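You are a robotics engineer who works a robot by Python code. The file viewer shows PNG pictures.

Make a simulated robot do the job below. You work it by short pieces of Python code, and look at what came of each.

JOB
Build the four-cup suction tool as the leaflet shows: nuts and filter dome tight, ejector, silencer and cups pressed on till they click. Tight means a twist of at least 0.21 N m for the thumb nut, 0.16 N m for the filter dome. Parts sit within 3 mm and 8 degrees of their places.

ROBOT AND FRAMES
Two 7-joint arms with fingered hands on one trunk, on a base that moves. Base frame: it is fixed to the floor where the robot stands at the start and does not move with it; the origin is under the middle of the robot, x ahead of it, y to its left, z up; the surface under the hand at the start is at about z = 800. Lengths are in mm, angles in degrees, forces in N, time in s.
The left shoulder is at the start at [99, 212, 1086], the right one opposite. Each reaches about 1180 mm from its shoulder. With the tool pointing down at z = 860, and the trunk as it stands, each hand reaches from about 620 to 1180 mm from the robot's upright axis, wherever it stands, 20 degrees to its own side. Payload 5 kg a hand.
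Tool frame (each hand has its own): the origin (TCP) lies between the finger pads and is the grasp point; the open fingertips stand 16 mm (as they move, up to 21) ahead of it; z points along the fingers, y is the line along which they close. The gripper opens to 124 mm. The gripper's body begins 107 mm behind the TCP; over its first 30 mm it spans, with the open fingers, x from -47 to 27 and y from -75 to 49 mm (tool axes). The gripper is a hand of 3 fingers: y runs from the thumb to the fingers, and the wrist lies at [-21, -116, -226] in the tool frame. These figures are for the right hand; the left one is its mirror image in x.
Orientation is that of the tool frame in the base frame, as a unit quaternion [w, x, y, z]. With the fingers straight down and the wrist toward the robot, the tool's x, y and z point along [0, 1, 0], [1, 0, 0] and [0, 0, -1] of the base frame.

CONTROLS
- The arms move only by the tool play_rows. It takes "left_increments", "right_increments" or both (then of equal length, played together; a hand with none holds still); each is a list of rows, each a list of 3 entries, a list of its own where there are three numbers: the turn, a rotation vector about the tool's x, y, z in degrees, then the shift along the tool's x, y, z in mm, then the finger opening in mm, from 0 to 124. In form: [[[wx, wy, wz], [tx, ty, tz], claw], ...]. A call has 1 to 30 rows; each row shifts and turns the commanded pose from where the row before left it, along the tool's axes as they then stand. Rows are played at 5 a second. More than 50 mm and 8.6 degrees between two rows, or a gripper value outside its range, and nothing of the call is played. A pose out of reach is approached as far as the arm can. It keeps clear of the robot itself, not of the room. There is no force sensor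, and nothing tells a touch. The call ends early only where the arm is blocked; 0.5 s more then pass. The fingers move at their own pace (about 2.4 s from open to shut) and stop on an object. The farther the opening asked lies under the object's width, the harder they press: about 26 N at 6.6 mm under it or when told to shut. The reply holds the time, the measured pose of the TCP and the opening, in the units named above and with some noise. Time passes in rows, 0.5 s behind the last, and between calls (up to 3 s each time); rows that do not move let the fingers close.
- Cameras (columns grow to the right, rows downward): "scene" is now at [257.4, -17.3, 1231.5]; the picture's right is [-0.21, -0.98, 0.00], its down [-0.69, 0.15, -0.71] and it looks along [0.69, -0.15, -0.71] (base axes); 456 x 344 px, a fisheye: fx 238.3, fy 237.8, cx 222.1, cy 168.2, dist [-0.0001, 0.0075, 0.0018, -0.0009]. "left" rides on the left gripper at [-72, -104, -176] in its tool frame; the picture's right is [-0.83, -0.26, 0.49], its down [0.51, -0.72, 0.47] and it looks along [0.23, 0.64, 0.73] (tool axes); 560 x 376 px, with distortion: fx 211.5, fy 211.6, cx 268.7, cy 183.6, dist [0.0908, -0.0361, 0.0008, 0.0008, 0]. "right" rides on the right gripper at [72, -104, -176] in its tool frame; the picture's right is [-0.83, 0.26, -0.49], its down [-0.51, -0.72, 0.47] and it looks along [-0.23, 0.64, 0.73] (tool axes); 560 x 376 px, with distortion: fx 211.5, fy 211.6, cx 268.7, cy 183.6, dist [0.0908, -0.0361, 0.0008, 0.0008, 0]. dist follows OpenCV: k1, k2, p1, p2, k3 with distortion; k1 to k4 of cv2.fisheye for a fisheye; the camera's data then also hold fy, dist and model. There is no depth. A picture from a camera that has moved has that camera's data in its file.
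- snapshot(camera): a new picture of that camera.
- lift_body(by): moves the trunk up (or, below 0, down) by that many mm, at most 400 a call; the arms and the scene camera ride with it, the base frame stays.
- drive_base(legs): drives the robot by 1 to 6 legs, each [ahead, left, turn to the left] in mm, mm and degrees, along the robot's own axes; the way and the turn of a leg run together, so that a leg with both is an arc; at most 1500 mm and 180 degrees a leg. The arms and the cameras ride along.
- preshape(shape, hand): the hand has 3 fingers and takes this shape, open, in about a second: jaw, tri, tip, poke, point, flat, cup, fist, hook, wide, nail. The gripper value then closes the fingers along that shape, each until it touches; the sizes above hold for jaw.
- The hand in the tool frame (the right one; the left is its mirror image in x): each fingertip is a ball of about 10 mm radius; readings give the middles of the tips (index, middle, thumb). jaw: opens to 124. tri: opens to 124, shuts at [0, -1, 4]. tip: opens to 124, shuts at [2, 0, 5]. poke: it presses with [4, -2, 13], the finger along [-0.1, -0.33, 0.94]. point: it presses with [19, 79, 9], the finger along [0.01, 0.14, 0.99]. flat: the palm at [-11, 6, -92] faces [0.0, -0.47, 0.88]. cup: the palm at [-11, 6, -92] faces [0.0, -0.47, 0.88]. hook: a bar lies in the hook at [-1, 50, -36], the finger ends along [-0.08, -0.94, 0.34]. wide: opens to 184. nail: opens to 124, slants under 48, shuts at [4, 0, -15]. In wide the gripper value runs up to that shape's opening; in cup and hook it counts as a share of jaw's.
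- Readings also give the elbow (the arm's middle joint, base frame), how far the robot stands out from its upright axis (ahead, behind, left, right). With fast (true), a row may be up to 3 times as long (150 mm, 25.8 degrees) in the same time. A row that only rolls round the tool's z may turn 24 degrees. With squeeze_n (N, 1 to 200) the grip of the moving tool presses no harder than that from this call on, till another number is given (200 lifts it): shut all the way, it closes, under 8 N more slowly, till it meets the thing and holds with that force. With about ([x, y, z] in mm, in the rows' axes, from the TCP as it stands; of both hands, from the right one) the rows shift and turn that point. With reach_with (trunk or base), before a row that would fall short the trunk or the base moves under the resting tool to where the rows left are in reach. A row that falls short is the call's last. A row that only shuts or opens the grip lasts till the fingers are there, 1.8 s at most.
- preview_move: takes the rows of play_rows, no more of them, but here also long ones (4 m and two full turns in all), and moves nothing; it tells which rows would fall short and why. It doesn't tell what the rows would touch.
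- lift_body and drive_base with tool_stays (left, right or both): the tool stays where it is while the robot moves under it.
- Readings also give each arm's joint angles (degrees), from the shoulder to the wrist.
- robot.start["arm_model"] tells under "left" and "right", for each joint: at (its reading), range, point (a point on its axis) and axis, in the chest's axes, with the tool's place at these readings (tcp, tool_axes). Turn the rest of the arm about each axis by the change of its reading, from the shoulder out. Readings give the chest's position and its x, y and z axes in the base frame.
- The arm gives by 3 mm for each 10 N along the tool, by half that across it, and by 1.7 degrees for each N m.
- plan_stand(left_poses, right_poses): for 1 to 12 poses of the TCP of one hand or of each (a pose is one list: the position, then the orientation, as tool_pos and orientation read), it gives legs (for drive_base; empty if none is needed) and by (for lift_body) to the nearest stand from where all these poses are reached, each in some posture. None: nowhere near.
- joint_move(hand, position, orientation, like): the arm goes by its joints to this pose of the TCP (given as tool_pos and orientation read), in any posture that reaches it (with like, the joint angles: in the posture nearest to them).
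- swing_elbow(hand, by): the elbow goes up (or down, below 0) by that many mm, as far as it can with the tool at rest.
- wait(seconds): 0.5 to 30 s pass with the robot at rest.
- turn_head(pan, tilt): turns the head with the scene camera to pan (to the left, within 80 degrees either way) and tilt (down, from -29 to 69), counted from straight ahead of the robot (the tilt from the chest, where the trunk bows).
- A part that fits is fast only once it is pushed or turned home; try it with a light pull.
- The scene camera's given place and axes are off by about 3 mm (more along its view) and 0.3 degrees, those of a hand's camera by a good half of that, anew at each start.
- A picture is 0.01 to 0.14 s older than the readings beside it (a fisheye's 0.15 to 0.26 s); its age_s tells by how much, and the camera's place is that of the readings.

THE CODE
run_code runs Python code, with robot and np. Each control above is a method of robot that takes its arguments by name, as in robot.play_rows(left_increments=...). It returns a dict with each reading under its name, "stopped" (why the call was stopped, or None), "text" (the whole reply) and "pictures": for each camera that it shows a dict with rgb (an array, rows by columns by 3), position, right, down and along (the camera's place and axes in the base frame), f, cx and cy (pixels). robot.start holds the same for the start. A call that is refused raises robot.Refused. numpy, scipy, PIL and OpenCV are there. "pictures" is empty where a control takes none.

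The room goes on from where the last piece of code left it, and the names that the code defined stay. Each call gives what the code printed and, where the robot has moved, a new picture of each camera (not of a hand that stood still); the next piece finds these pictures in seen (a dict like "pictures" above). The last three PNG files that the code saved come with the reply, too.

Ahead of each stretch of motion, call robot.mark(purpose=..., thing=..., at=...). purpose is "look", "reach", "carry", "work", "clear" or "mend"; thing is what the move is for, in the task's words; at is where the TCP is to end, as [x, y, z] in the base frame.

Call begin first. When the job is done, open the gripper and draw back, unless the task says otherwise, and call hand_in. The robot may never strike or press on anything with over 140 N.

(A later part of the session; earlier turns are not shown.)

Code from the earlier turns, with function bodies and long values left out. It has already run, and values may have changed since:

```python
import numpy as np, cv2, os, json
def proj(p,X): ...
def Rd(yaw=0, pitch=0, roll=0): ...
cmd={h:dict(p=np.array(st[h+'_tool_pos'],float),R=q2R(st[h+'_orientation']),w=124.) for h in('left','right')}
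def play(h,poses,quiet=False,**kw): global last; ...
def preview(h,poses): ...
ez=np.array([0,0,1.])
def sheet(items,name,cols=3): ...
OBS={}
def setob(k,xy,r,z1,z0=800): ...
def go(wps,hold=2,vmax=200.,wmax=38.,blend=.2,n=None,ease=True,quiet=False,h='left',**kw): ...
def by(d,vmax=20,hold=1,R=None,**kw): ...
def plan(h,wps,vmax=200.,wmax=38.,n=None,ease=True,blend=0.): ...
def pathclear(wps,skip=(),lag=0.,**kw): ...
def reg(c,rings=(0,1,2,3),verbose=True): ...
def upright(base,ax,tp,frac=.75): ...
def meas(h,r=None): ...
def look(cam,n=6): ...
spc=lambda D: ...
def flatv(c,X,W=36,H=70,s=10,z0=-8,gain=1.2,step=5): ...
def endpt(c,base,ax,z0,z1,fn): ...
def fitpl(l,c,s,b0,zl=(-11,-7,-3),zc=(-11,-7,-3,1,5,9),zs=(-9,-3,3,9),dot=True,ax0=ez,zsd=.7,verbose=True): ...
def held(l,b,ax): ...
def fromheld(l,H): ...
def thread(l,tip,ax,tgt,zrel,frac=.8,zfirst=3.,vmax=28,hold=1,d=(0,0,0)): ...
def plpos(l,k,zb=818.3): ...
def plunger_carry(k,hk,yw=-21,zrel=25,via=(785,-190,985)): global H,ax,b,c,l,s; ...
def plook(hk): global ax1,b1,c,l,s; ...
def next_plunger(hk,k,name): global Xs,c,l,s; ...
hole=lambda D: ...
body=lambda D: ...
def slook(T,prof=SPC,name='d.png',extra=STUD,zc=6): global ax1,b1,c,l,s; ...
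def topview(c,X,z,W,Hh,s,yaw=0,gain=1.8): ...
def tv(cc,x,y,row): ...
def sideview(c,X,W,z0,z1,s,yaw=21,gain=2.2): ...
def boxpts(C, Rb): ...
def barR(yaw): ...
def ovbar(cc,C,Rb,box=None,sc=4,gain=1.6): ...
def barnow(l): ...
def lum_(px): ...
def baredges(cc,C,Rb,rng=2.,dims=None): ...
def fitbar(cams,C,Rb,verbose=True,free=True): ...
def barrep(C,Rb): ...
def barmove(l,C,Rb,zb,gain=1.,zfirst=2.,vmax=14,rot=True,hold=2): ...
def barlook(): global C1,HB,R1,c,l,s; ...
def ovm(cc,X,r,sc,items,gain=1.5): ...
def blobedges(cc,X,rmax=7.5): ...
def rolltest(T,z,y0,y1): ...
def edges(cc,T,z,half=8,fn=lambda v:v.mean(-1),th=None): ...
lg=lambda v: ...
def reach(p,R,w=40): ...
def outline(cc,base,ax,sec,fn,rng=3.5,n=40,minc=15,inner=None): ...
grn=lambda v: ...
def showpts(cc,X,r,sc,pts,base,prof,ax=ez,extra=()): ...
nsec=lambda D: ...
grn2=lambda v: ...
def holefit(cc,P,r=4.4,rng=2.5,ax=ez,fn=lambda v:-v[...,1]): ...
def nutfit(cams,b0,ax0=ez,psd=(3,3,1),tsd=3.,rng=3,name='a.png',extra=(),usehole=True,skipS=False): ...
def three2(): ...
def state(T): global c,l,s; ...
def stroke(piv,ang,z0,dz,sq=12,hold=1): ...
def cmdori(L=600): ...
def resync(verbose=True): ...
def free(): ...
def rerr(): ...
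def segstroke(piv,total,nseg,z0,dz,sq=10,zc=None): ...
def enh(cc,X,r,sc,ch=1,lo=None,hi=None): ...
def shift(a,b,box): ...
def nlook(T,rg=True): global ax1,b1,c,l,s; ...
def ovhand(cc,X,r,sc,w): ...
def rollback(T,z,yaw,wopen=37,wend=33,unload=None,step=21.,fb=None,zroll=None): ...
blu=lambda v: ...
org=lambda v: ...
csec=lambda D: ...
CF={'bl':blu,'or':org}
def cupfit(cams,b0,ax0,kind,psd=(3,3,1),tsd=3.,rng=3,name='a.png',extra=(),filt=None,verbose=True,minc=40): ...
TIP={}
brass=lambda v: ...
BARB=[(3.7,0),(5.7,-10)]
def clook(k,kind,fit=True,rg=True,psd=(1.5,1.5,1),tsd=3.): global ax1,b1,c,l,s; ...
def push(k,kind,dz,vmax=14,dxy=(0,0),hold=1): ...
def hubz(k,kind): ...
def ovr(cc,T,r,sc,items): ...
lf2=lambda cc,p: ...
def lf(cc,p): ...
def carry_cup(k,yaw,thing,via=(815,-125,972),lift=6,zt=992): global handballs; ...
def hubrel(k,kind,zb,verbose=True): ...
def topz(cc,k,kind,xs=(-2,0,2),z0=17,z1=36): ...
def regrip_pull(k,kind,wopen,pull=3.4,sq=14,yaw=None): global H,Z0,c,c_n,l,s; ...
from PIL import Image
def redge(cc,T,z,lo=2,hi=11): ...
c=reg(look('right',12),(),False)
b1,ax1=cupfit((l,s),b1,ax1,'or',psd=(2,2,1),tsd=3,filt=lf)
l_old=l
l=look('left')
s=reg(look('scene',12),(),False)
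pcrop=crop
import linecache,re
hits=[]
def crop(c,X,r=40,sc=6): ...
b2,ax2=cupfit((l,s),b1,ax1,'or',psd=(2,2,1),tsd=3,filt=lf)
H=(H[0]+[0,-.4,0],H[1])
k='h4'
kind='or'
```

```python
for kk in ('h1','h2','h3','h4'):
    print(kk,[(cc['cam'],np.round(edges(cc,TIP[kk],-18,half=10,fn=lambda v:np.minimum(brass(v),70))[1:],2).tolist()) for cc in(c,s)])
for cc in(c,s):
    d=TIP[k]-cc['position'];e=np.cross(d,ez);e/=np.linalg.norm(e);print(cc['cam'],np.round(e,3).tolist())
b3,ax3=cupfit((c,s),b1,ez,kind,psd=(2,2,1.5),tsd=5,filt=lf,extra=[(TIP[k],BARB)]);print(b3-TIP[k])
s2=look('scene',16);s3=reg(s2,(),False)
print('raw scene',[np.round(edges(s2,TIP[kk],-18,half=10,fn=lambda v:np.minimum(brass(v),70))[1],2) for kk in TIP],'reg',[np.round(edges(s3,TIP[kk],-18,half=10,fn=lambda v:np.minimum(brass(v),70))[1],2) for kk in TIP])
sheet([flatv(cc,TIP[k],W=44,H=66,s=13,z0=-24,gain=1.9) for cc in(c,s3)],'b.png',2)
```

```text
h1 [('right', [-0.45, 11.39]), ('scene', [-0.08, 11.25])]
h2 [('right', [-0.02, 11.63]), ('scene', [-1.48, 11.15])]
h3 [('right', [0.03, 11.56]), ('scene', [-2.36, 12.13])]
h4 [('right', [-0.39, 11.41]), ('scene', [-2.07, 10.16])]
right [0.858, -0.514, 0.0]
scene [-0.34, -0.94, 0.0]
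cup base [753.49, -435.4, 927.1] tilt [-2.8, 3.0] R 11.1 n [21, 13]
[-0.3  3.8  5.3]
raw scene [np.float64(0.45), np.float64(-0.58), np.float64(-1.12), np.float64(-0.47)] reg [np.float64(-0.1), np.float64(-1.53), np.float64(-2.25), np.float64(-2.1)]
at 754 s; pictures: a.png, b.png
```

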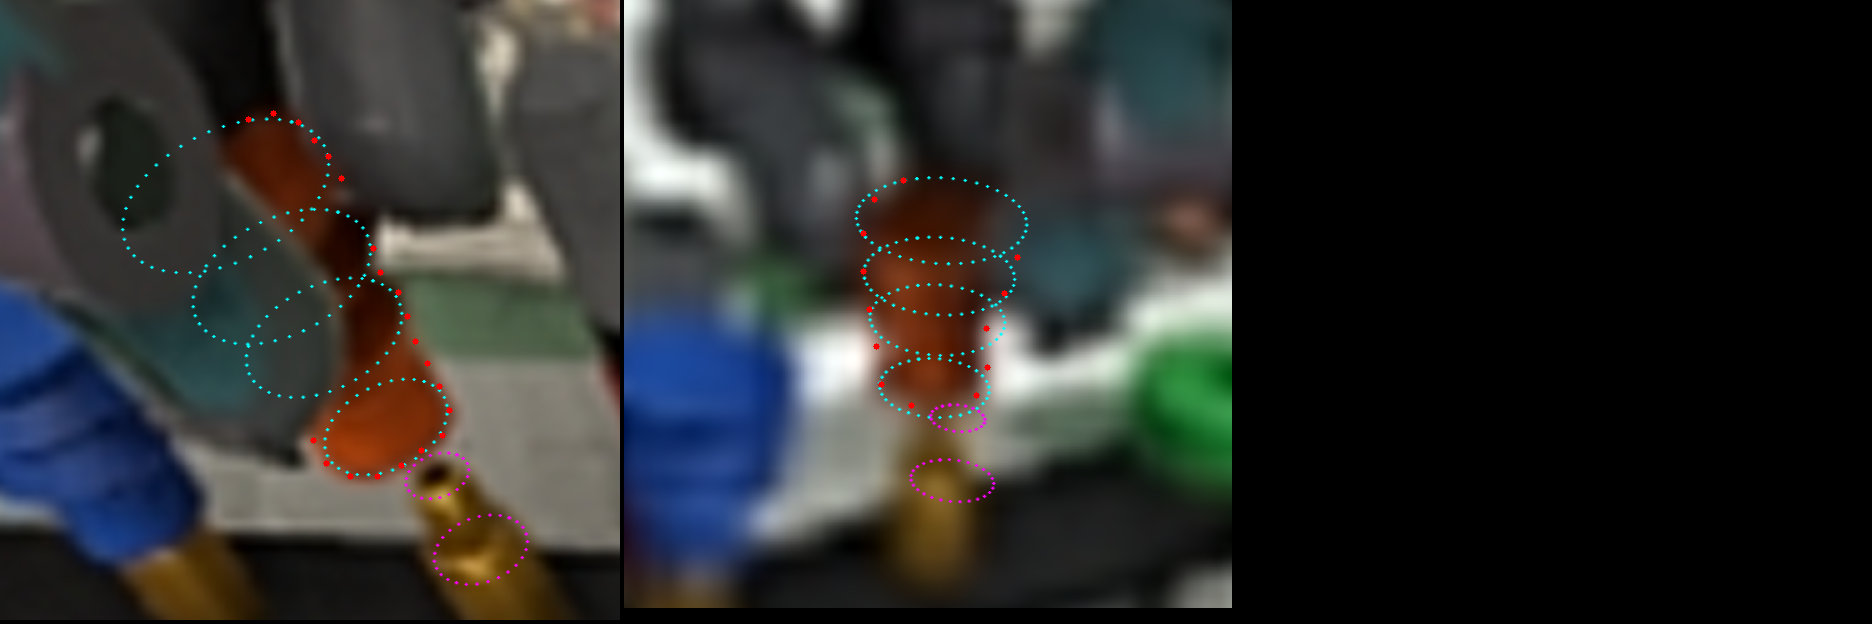

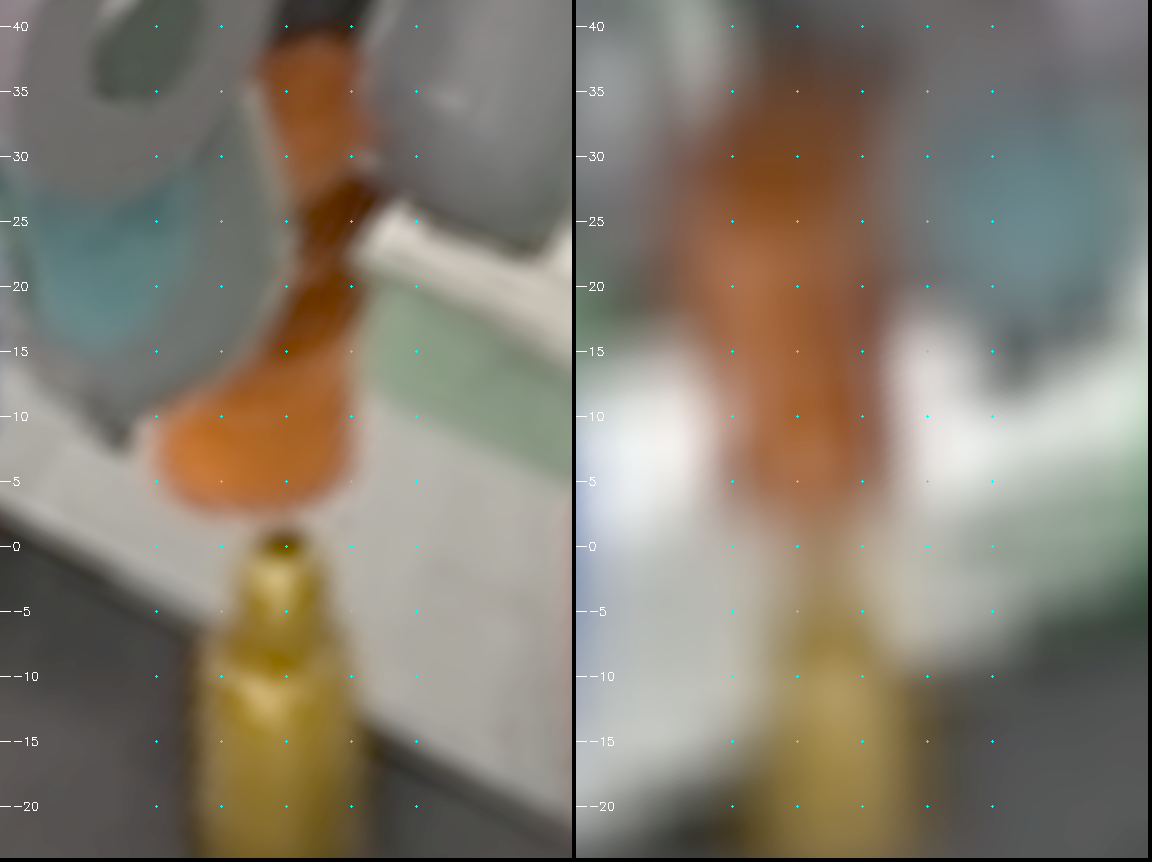

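```python
axe=np.r_[np.radians([-1.8,3.4]),1.];axe/=np.linalg.norm(axe);be=TIP[k]+[-.7,2.6,5.8]
H=held(l,be,axe)
p,R=upright(be,axe,l['tp'],.85)
go([(p+[0.4,-2.0,-3.6],R)],vmax=12,hold=1)
clook(k,kind,psd=(2,2,1.5),tsd=4)
def rel(k,kind,zb):
    T=TIP[k];A=[];b=[];out=[]
    for cc in(c,s):
        e,xh,wh=edges(cc,T,zb+2.5,half=12.5,fn=CF[kind])
        _,xp,wp=edges(cc,T,-17,half=10.5,fn=lambda v:np.minimum(brass(v),70))
        out.append((cc['cam'],round(float(xh),2),round(float(wh),1),round(float(xp),2),round(float(wp),1)));A.append(e[:2]);b.append(xh-xp)
    x=np.linalg.solve(np.array(A),np.array(b));print(out,'rel',np.round(x,2).tolist());return x
rel(k,kind,(b1-TIP[k])[2])
sheet([flatv(cc,TIP[k],W=44,H=62,s=13,z0=-24,gain=1.9) for cc in(c,s)],'b.png',2)
```

```text
t=754.8 rows 6 pos [ 754.3 -446.4  955.9] read-cmd [ 0.4 -0.6 -0.8] rot [-0.09, -0.13, -0.05] w 12.7 None J [148, 0, -104, 85, 78, -89, 102]
tcp [753.08, -446.71, 956.56] tcp-cmd [-0.8 -1.  -0.2]
reg shift [ 0.7  0.2 -0.9]
rigid [0.2, -0.78, 1.8] tilt [-0.3  0.6] 12.7 [[-8.6, 12.8, 3.7], [15.0, 17.0, 5.2], [-0.3, -17.1, 3.0]]
cup base [753.7, -440.35, 923.89] tilt [-0.1, 0.7] R 11.0 n [10, 20, 14]
fit [-0.04, -1.14, 2.08] [ 4.1  2.2 32. ]
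[('right', 2.95, 10.6, -0.45, 11.6), ('scene', 0.01, 15.0, -1.2, 10.8)] rel [2.63, -2.23]
at 755 s; pictures: scene, left, a.png, b.png
```

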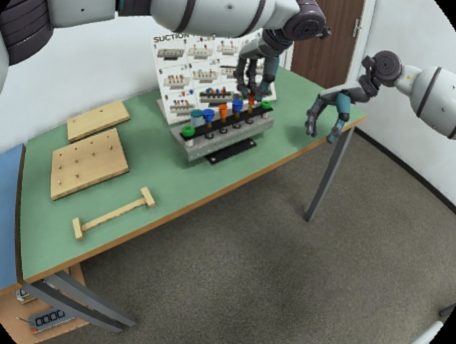

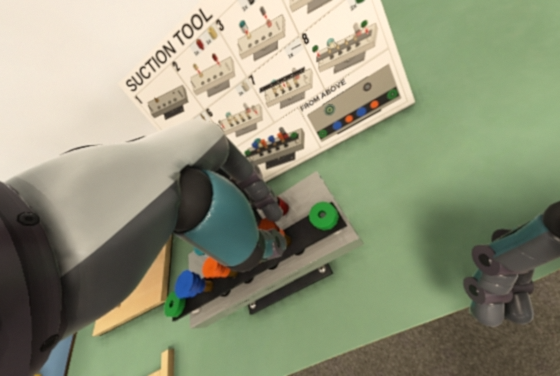

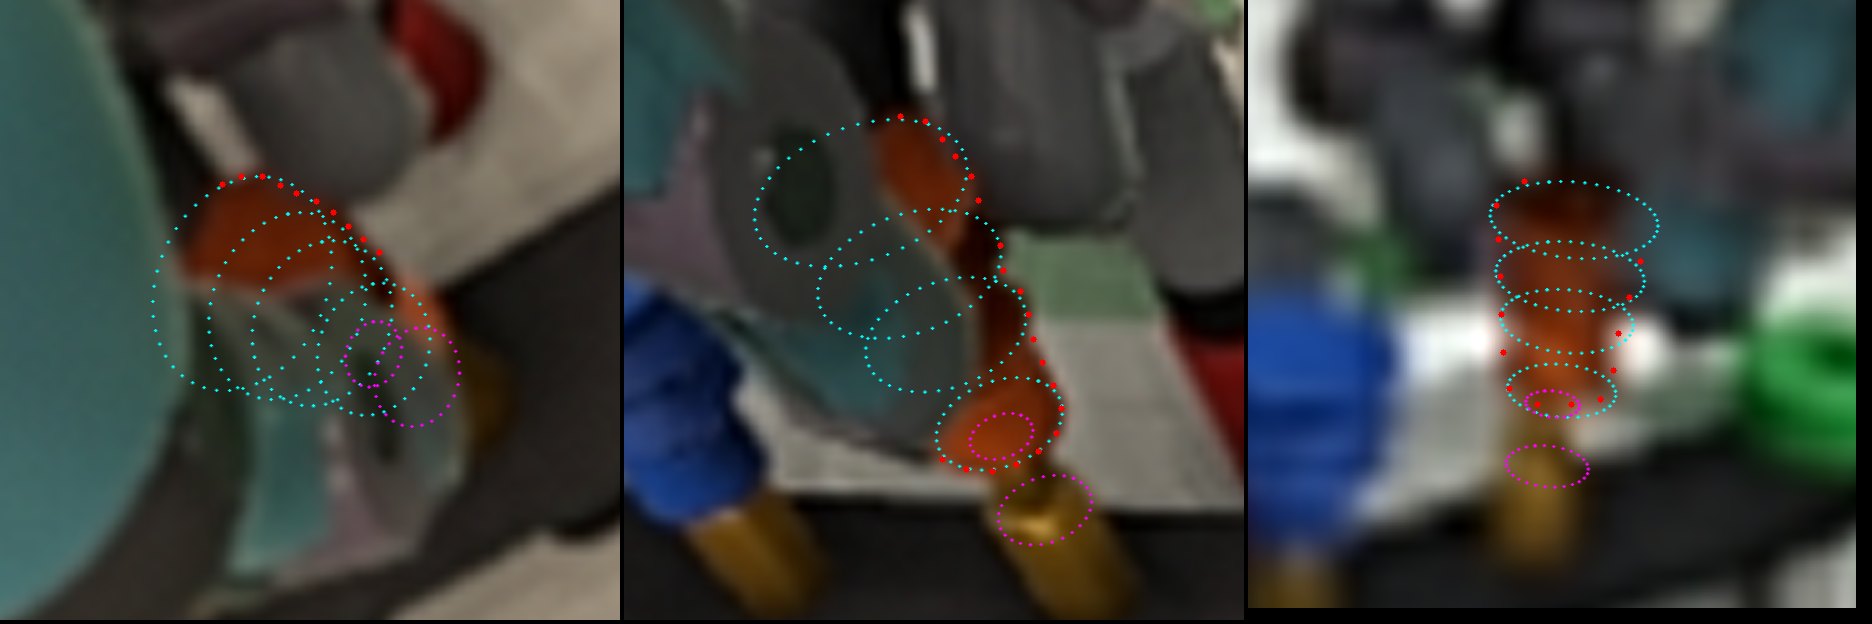

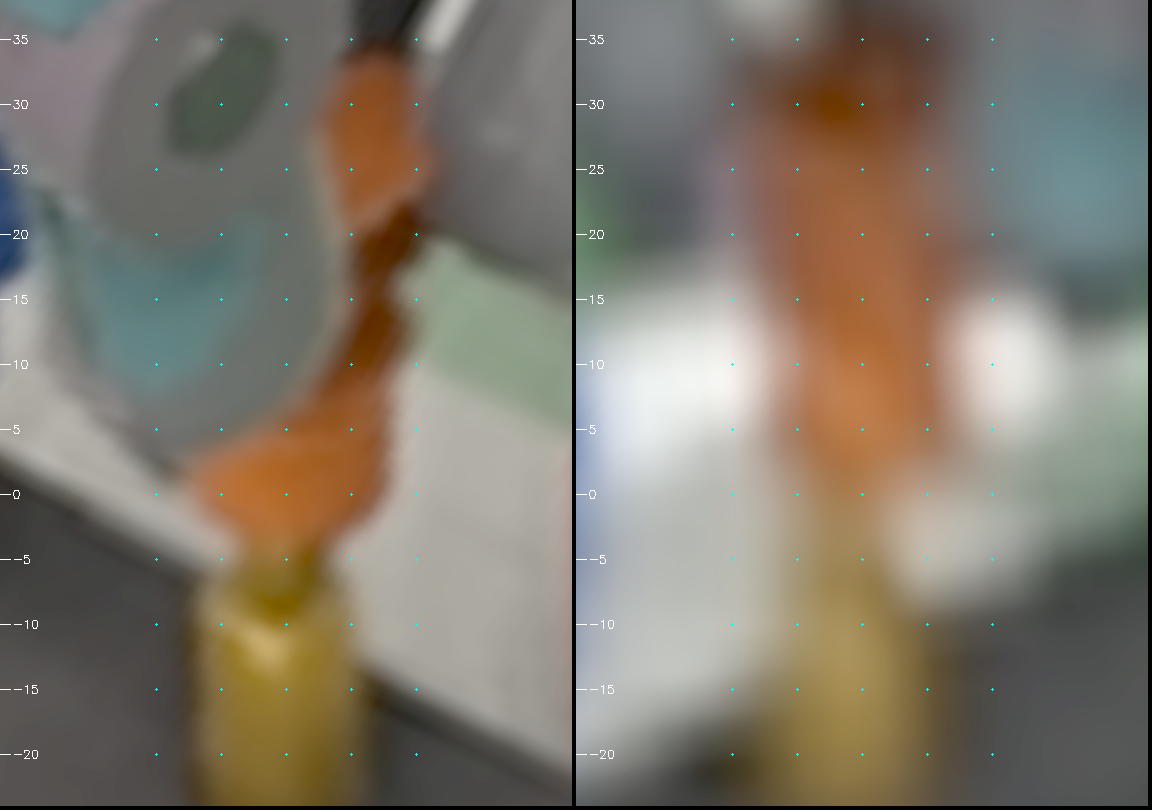

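```python
H=held(l,b1,ax1)
by((-0.1,0.9,-0.3),vmax=5,hold=1)
clook(k,kind,fit=False)
def rel2(k,kind,zw,zs):
    T=TIP[k];A=[];b=[];out=[]
    for cc,z in((c,zw),(s,zs)):
        e,xh,wh=edges(cc,T,z,half=12.5,fn=CF[kind])
        _,xp,wp=edges(cc,T,-17,half=10.5,fn=lambda v:np.minimum(brass(v),70))
        out.append((cc['cam'],round(float(xh),2),round(float(wh),1),round(float(xp),2),round(float(wp),1)));A.append(e[:2]);b.append(xh-xp)
    x=np.linalg.solve(np.array(A),np.array(b));print(out,'rel',np.round(x,2).tolist());return x
rel2(k,kind,1.2,5)
sheet([flatv(cc,TIP[k],W=44,H=62,s=13,z0=-24,gain=1.9) for cc in(c,s)],'b.png',2)
```

```text
t=755.5 rows 3 pos [ 754.1 -446.4  956. ] read-cmd [ 0.3 -1.5 -0.4] rot [-0.09, -0.13, -0.05] w 12.7 None J [148, 0, -104, 85, 78, -89, 102]
tcp [752.93, -446.73, 956.66] tcp-cmd [-0.8 -1.9  0.2]
reg shift [ 0.7  0.2 -0.7]
rigid [-0.17, -1.19, 2.39] tilt [-0.1  0.7] 12.7 [[-8.6, 12.8, 3.7], [15.0, 17.0, 5.2], [-0.3, -17.1, 3.0]]
[('right', 0.5, 14.9, -0.33, 11.5), ('scene', 0.96, 14.9, -0.45, 10.6)] rel [0.06, -1.52]
at 756 s; pictures: scene, b.png
```

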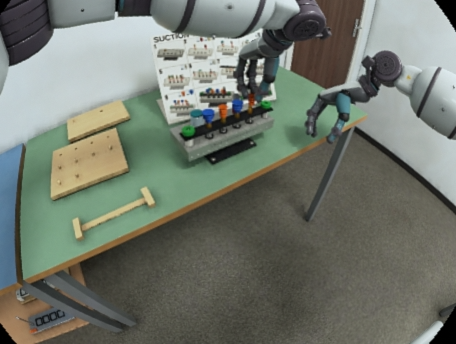

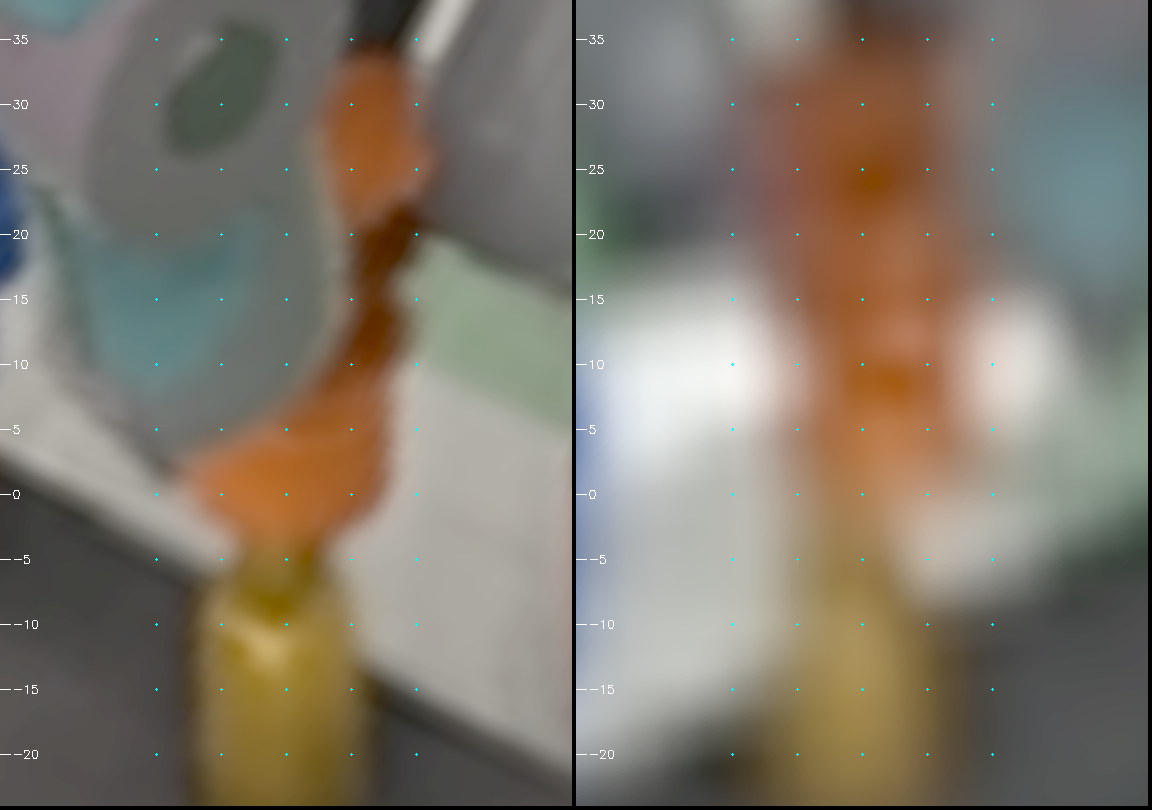

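```python
Z0=(l['tp'][0]-cmd['left']['p'])[2];Z0=-0.6;print(Z0)
robot.mark(purpose='work',thing='orange cup',at=[754,-445,946])
F=push(k,kind,3.2,vmax=8,dxy=(0,0.2));rel2(k,kind,-1.5,3);print(hubz(k,kind))
sheet([flatv(cc,TIP[k],W=44,H=62,s=13,z0=-24,gain=1.9) for cc in(c,s)],'b.png',2)
```

```text
-0.6
t=756.8 rows 6 pos [ 753.7 -444.7  952.3] read-cmd [-0.1 -0.  -0.9] rot [-0.09, -0.13, -0.05] w 12.3 None J [148, 0, -104, 85, 78, -89, 102]
tcp [753.09, -444.05, 952.83] tcp-cmd [-0.7  0.6 -0.4]
reg shift [ 1.1 -0.8 -0.9]
rigid [0.33, 0.54, -1.67] tilt [0.  0.7] 12.3 [[-8.5, 14.1, 3.9], [15.0, 17.0, 5.2], [-1.1, -17.0, 2.8]]
FORCE -2.5 cmd base -0.9
[('right', 0.2, 14.3, -0.42, 11.5), ('scene', -1.0, 13.4, -0.72, 10.7)] rel [0.74, 0.03]
-1.5
at 757 s; pictures: scene, left, b.png
```

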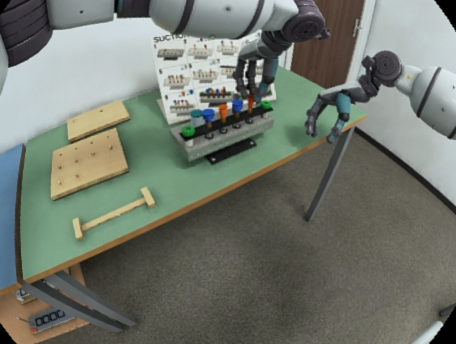

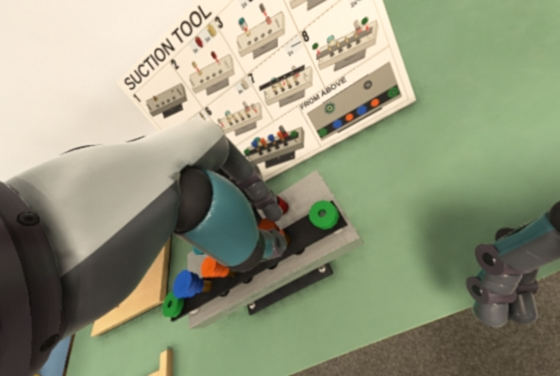

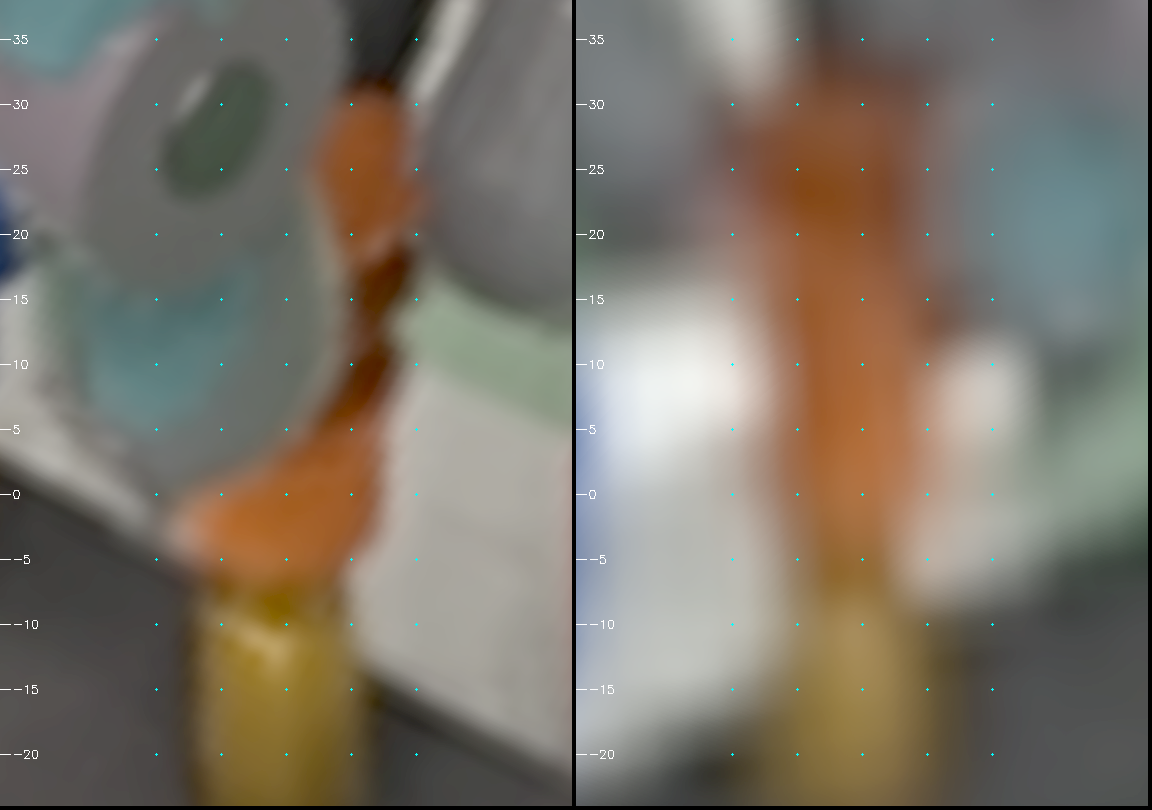

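```python
Z0=-0.9
by((-0.1,0,-8.0),vmax=14,hold=1,squeeze_n=24)
clook(k,kind,fit=False);print('F',((l['tp'][0]-cmd['left']['p'])[2]-Z0)/.3,'hub z',hubz(k,kind))
sheet([flatv(cc,TIP[k],W=44,H=62,s=13,z0=-26,gain=1.9) for cc in(c,s)],'b.png',2)
```

```text
t=758.2 rows 6 pos [ 754.8 -444.9  945.8] read-cmd [ 1.1 -0.2  0.6] rot [-0.09, -0.13, -0.05] w 13.1 None J [147, 0, -104, 85, 77, -89, 102]
tcp [754.23, -445.01, 945.17] tcp-cmd [ 0.6 -0.4 -0.1]
reg shift [ 0.6 -0.   0.2]
rigid [1.06, 0.29, -8.24] tilt [-0.1  0.8] 13.1 [[-7.8, 13.4, 3.1], [15.7, 15.8, 2.8], [-1.4, -16.3, 2.8]]
F 3.334416541804785 hub z -7.64
at 758 s; pictures: scene, left, b.png
```

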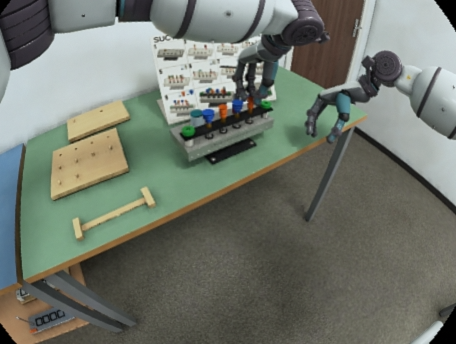

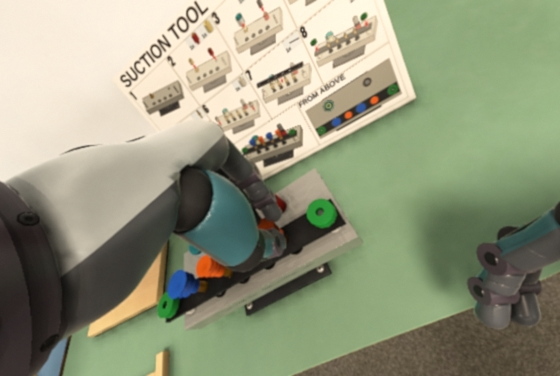

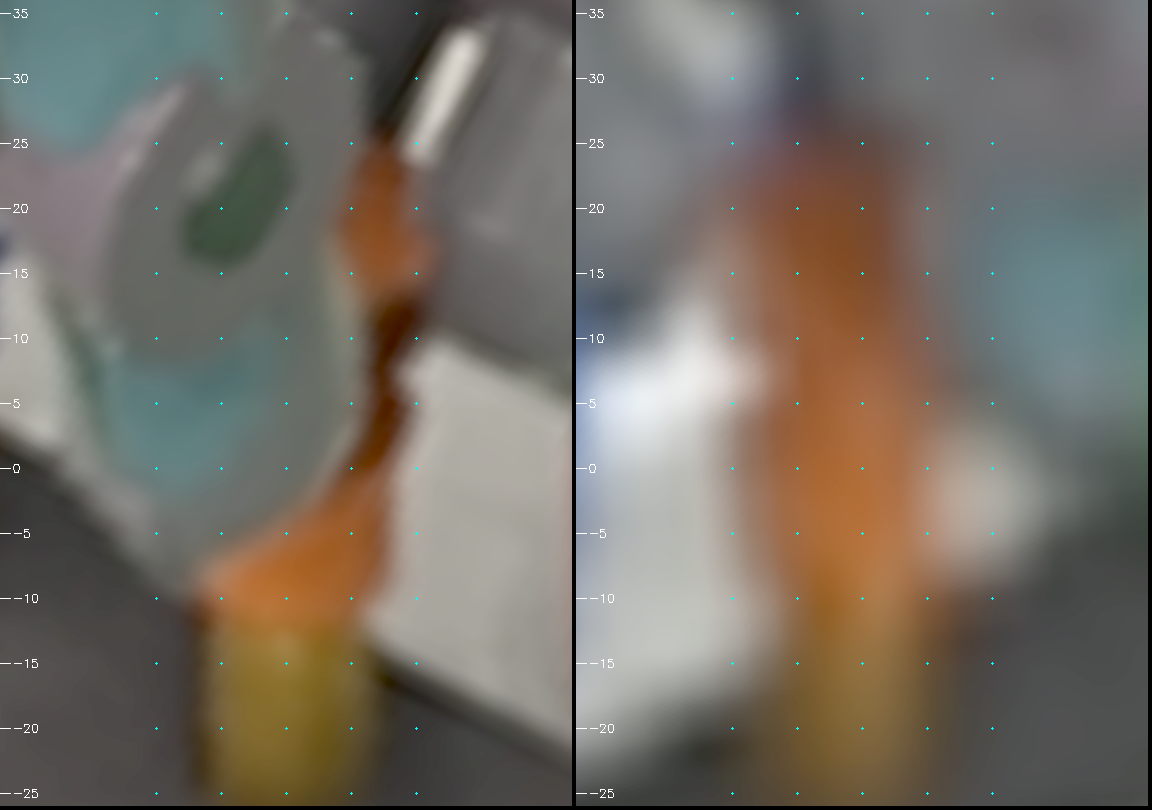

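```python
by((-0.2,0.1,-9.5),vmax=16,hold=1,squeeze_n=26)
clook(k,kind,fit=False);print('F',((l['tp'][0]-cmd['left']['p'])[2]-Z0)/.3,'hub z',hubz(k,kind))
sheet([flatv(cc,TIP[k],W=44,H=62,s=13,z0=-26,gain=1.9) for cc in(c,s)],'b.png',2)
```

```text
t=759.5 rows 6 pos [ 754.3 -446.5  945.4] read-cmd [ 0.8 -1.9  9.7] rot [-0.12, -0.38, 0.04] w 12.6 None J [148, 0, -105, 85, 77, -88, 103]
tcp [753.35, -445.43, 945.12] tcp-cmd [-0.1 -0.9  9.3]
reg shift [ 0.4  1.3 -1.2]
rigid [0.09, 1.21, -9.64] tilt [-0.3  0.7] 12.6 [[-9.0, 12.4, 3.6], [15.7, 15.8, 2.8], [-1.1, -14.8, 2.6]]
F 30.300592551656568 hub z -7.65
at 760 s; pictures: scene, b.png
```

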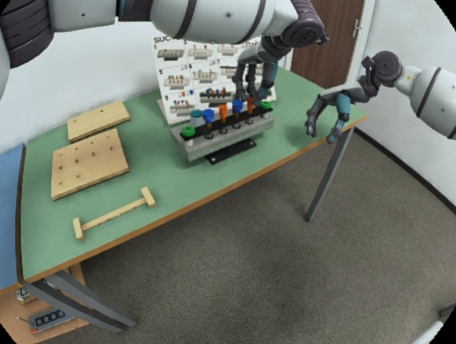

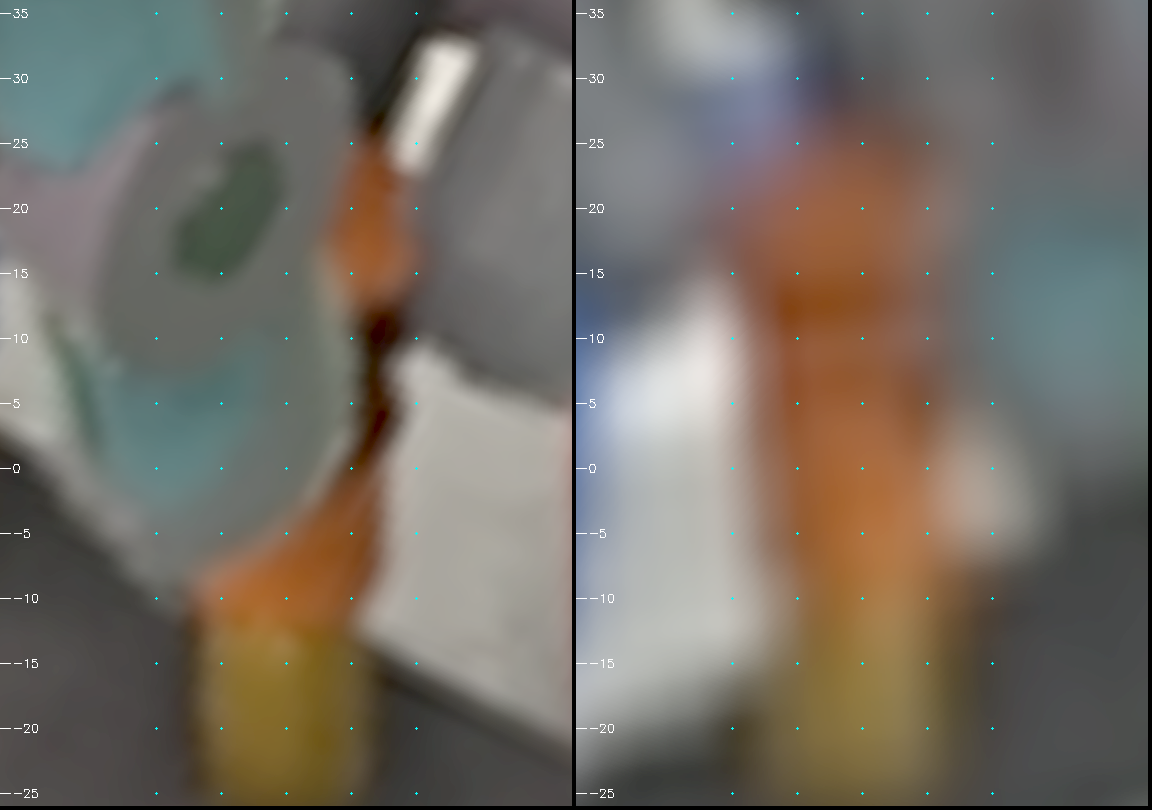

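```python
by((0,0,-3.0),vmax=10,hold=1)
clook(k,kind,fit=False,rg=False);print('F',((l['tp'][0]-cmd['left']['p'])[2]-Z0-.4)/.3,'hub z',hubz(k,kind),cmd['left']['p'])
c_f=c
sheet([flatv(cc,TIP[k],W=44,H=62,s=13,z0=-26,gain=1.9) for cc in(c,s)],'b.png',2)
```

```text
t=760.5 rows 4 pos [ 754.2 -446.7  945. ] read-cmd [ 0.7 -2.1 12.3] rot [-0.12, -0.39, 0.2] w 12.5 None J [148, 0, -105, 85, 77, -88, 103]
tcp [753.27, -445.61, 944.71] tcp-cmd [-0.2 -1.1 11.9]
rigid [-0.37, -0.22, -8.89] tilt [-0.5  0.7] 12.5 [[-8.2, 13.5, 4.1], [16.5, 17.3, 5.2], [-1.1, -14.8, 2.6]]
F 41.462943365022895 hub z -7.62 [ 753.4 -444.6  932.8]
at 761 s; pictures: scene, b.png
```

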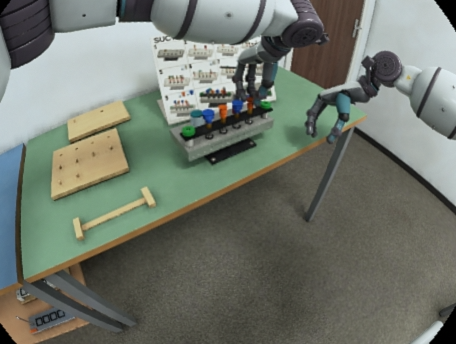

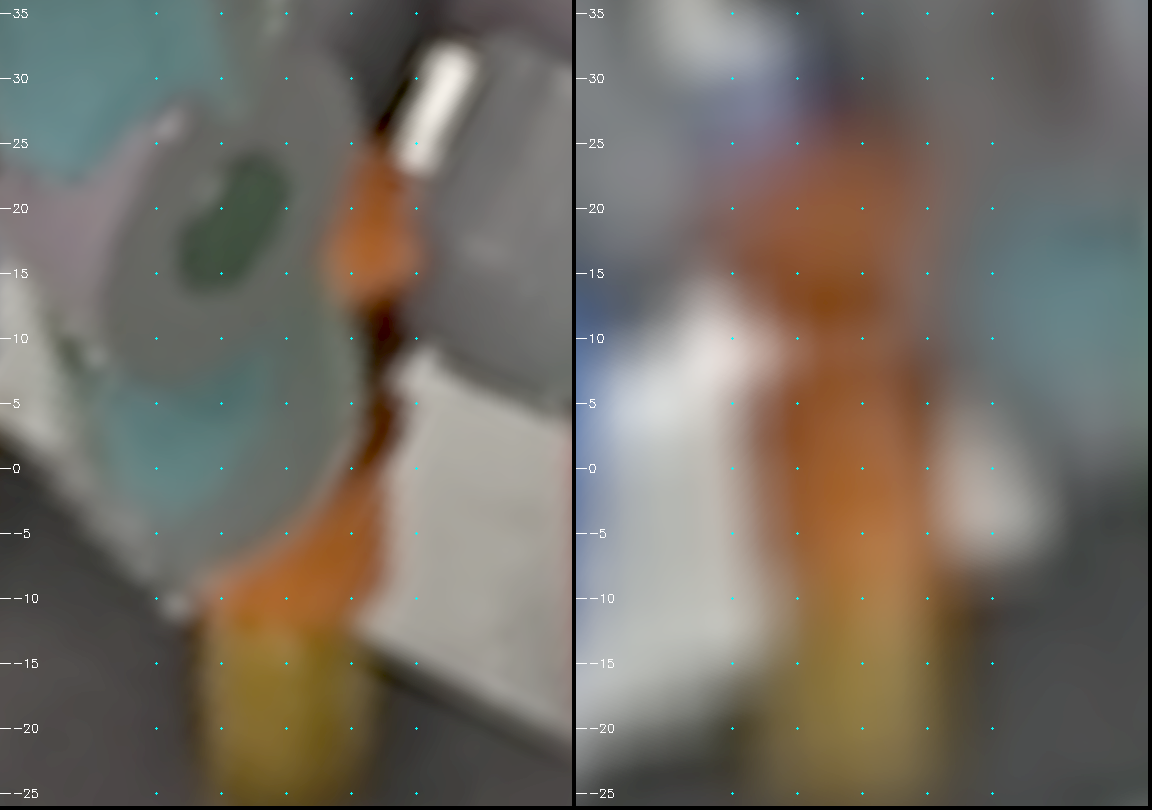

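```python
by((0,-0.3,13.6),vmax=22,hold=1)
clook(k,kind,fit=False,rg=False);print('F',((l['tp'][0]-cmd['left']['p'])[2]-Z0-.4)/.3,'hub z',hubz(k,kind),cmd['left']['p'])
c_n=c;tz0=l['tp'][0][2]
sheet([flatv(cc,TIP[k],W=40,H=62,s=12,z0=-26,gain=1.9) for cc in(c_f,c,s)],'b.png',3)
```

```text
t=762.3 rows 7 pos [ 752.6 -445.3  946.2] read-cmd [-0.9 -0.4 -0.1] rot [-0.02, -0.04, 0.04] w 13.1 None J [148, 0, -105, 86, 77, -88, 103]
tcp [751.52, -444.67, 945.98] tcp-cmd [-1.9  0.2 -0.4]
rigid [-2.33, 0.74, -7.62] tilt [-0.   0.7] 13.1 [[-8.2, 13.5, 4.1], [16.5, 17.3, 5.2], [-1.1, -14.8, 2.6]]
F 0.3681818397956249 hub z -7.91 [ 753.4 -444.9  946.4]
at 762 s; pictures: scene, b.png
```

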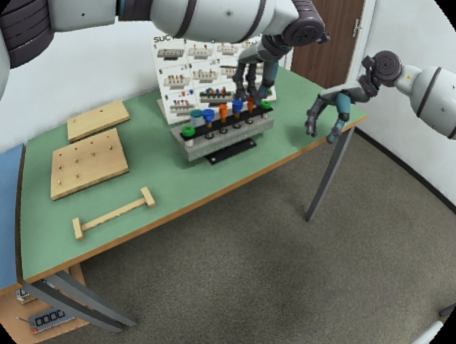

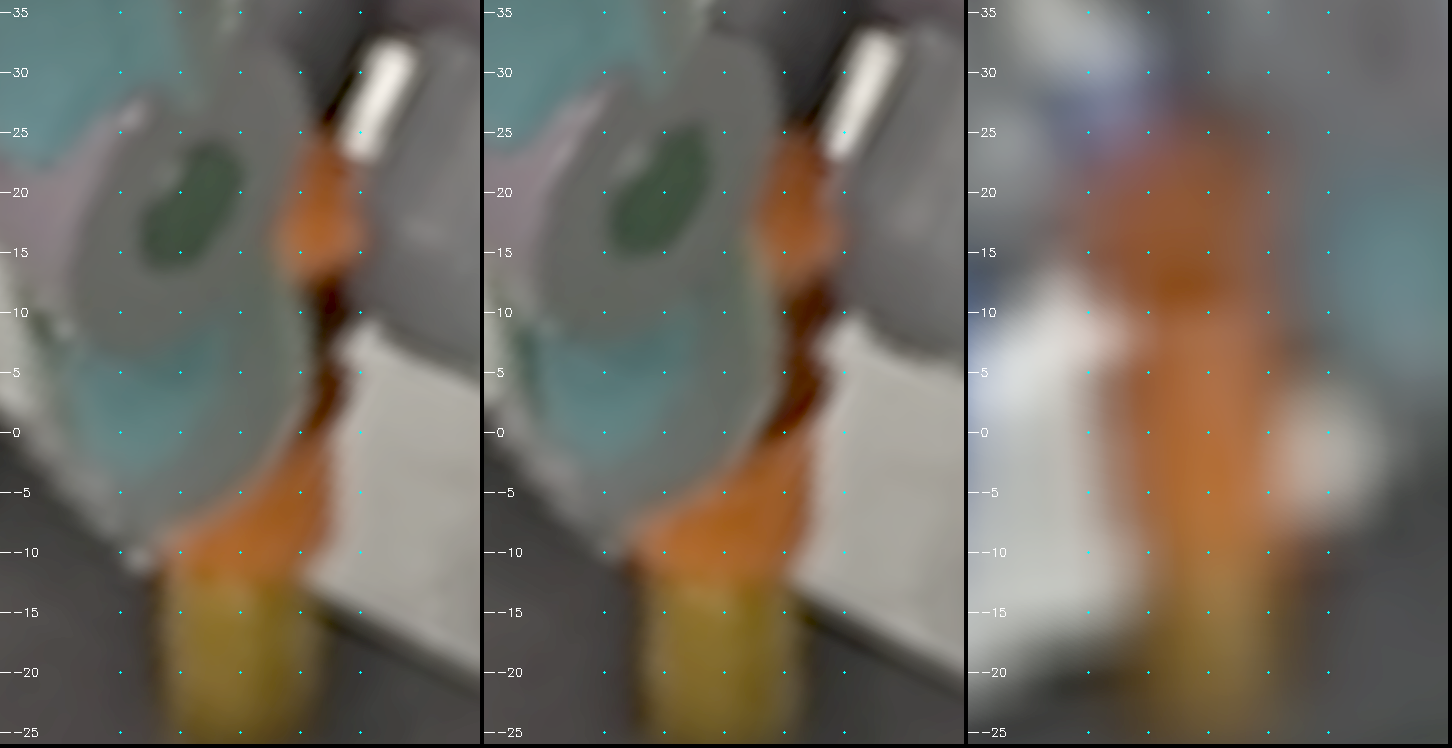

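```python
by((0.3,0,3.2),vmax=6,hold=1,squeeze_n=6)
clook(k,kind,fit=False,rg=False);print('hand rose',l['tp'][0][2]-tz0,'F',((l['tp'][0]-cmd['left']['p'])[2]-Z0-.4)/.3,'hub z',hubz(k,kind),cmd['left']['p'])
c_m=c
sheet([flatv(cc,TIP[k],W=40,H=62,s=12,z0=-26,gain=1.9) for cc in(c_n,c,s)],'b.png',3)
```

```text
t=763.7 rows 6 pos [ 753.6 -443.8  946.9] read-cmd [-0.2  1.1 -2.6] rot [0.05, 0.06, 0.04] w 13.7 None J [148, 0, -104, 86, 78, -89, 102]
tcp [753.28, -443.93, 946.24] tcp-cmd [-0.5  0.9 -3.3]
rigid [-0.63, 1.51, -7.35] tilt [0.1 0.6] 13.7 [[-9.1, 13.7, 5.0], [16.5, 17.8, 4.6], [-1.7, -17.4, 2.3]]
hand rose 0.25465166307446907 F -9.449645949956297 hub z -6.79 [ 753.7 -444.9  949.6]
at 764 s; pictures: scene, b.png
```

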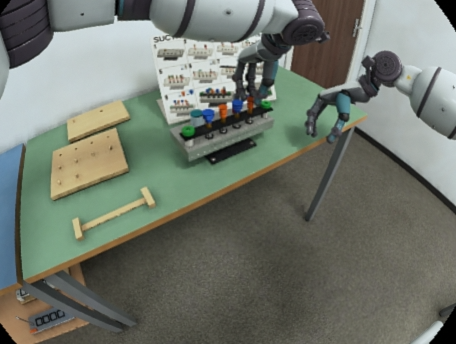

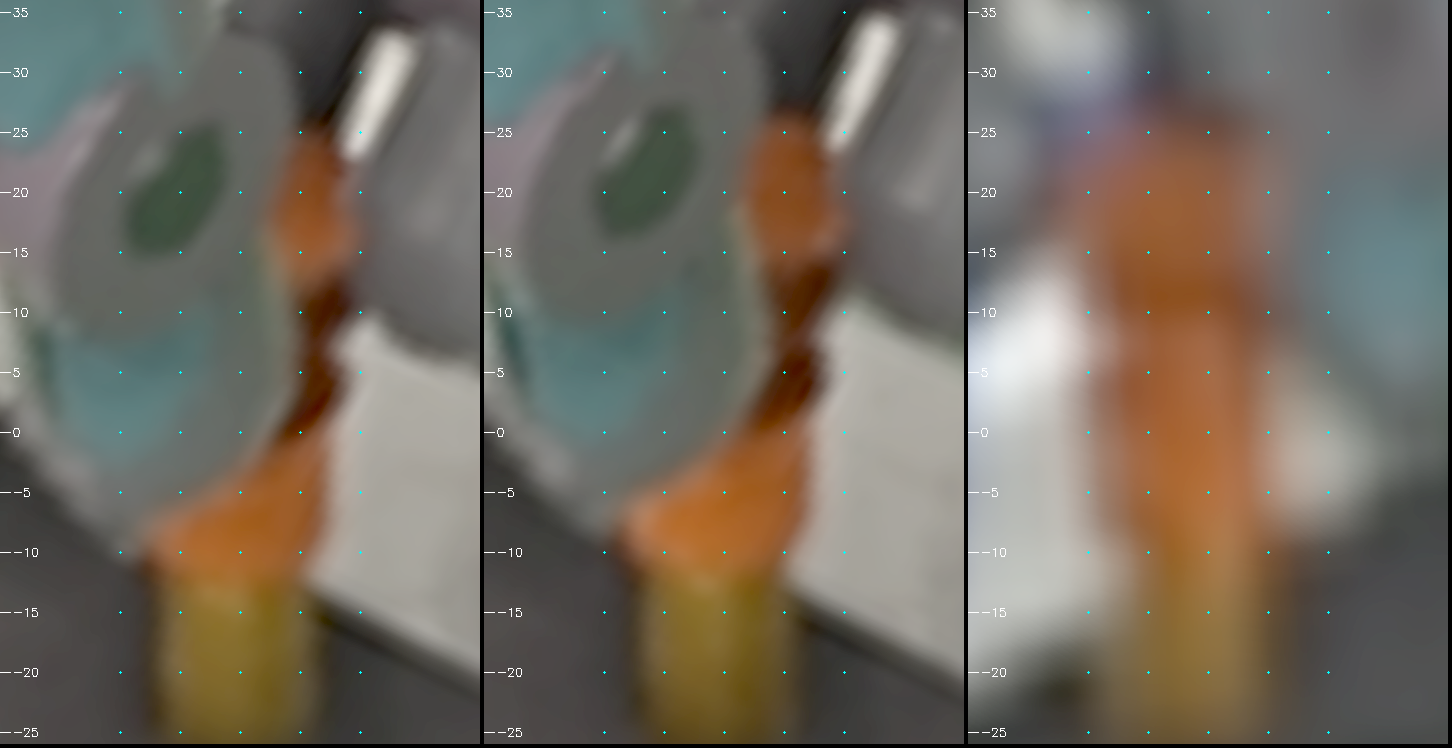

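```python
setob('c4',TIP['h4'],11.5,941.5);del OBS['h4t']
p=cmd['left']['p']+[0,0,-3.4];Rc=cmd['left']['R'];end=np.array([680,-300,1015.])
robot.mark(purpose='clear',thing='orange cup',at=end.round().tolist())
pre=[(p,Rc,0),(p,Rc,18),(p,Rc,27)]
old=dict(cmd['left']);cmd['left'].update(p=p,w=27)
wps=[(p+[0,0,16],None,27,70),(p+[-1,1,42],None,29,120),((p+end)/2+[0,0,28],None,55),(end,Rd(20),70)]
poses=plan('left',wps,vmax=170,blend=.12);pc=pathclear(wps,skip=('c4','h4'),vmax=170,blend=.12);pc4=pathclear(wps,vmax=170,blend=.12);cmd['left'].update(old)
print('clearance',pc,pc4);assert pc[0]>4 and pc4[0]>-1
t=preview('left',pre+poses);assert 'every row is in reach' in t,t
r=play('left',pre+poses+[poses[-1]],quiet=True);print(r['time'],meas('left')[0],r['left_width'],r['right_width'],meas('right')[0],r['stopped'])
l=look('left',8);c=reg(look('right',12),(),False);s=reg(look('scene',12),(),False)
print('hub z',[(kk,hubz(kk,kd)) for kk,kd in(('h1','bl'),('h2','or'),('h3','bl'),('h4','or'))])
Image.fromarray(np.clip(c['rgb'],0,255).astype(np.uint8)).resize((1680,1128),Image.BICUBIC).save('a.png')
Image.fromarray(np.clip(l['rgb'],0,255).astype(np.uint8)).resize((1680,1128),Image.BICUBIC).save('b.png')
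Image.fromarray(np.clip(crop(s,np.array([745,-370,900.]),r=70,sc=8)[0],0,255).astype(np.uint8)).save('c.png')
```

```text
clearance (13.4, 'c3', [754.0, -445.0, 949.0]) (2.4, 'c4', [754.0, -445.0, 949.0])
767.8 [ 679.6 -298.5 1017. ] 66.9 50.7 [ 657.6 -612.9  877.5] None
hub z [('h1', np.float64(-7.21)), ('h2', np.float64(-6.6)), ('h3', np.float64(-7.3)), ('h4', np.float64(-7.66))]
at 768 s; pictures: scene, left, a.png, b.png, c.png
```

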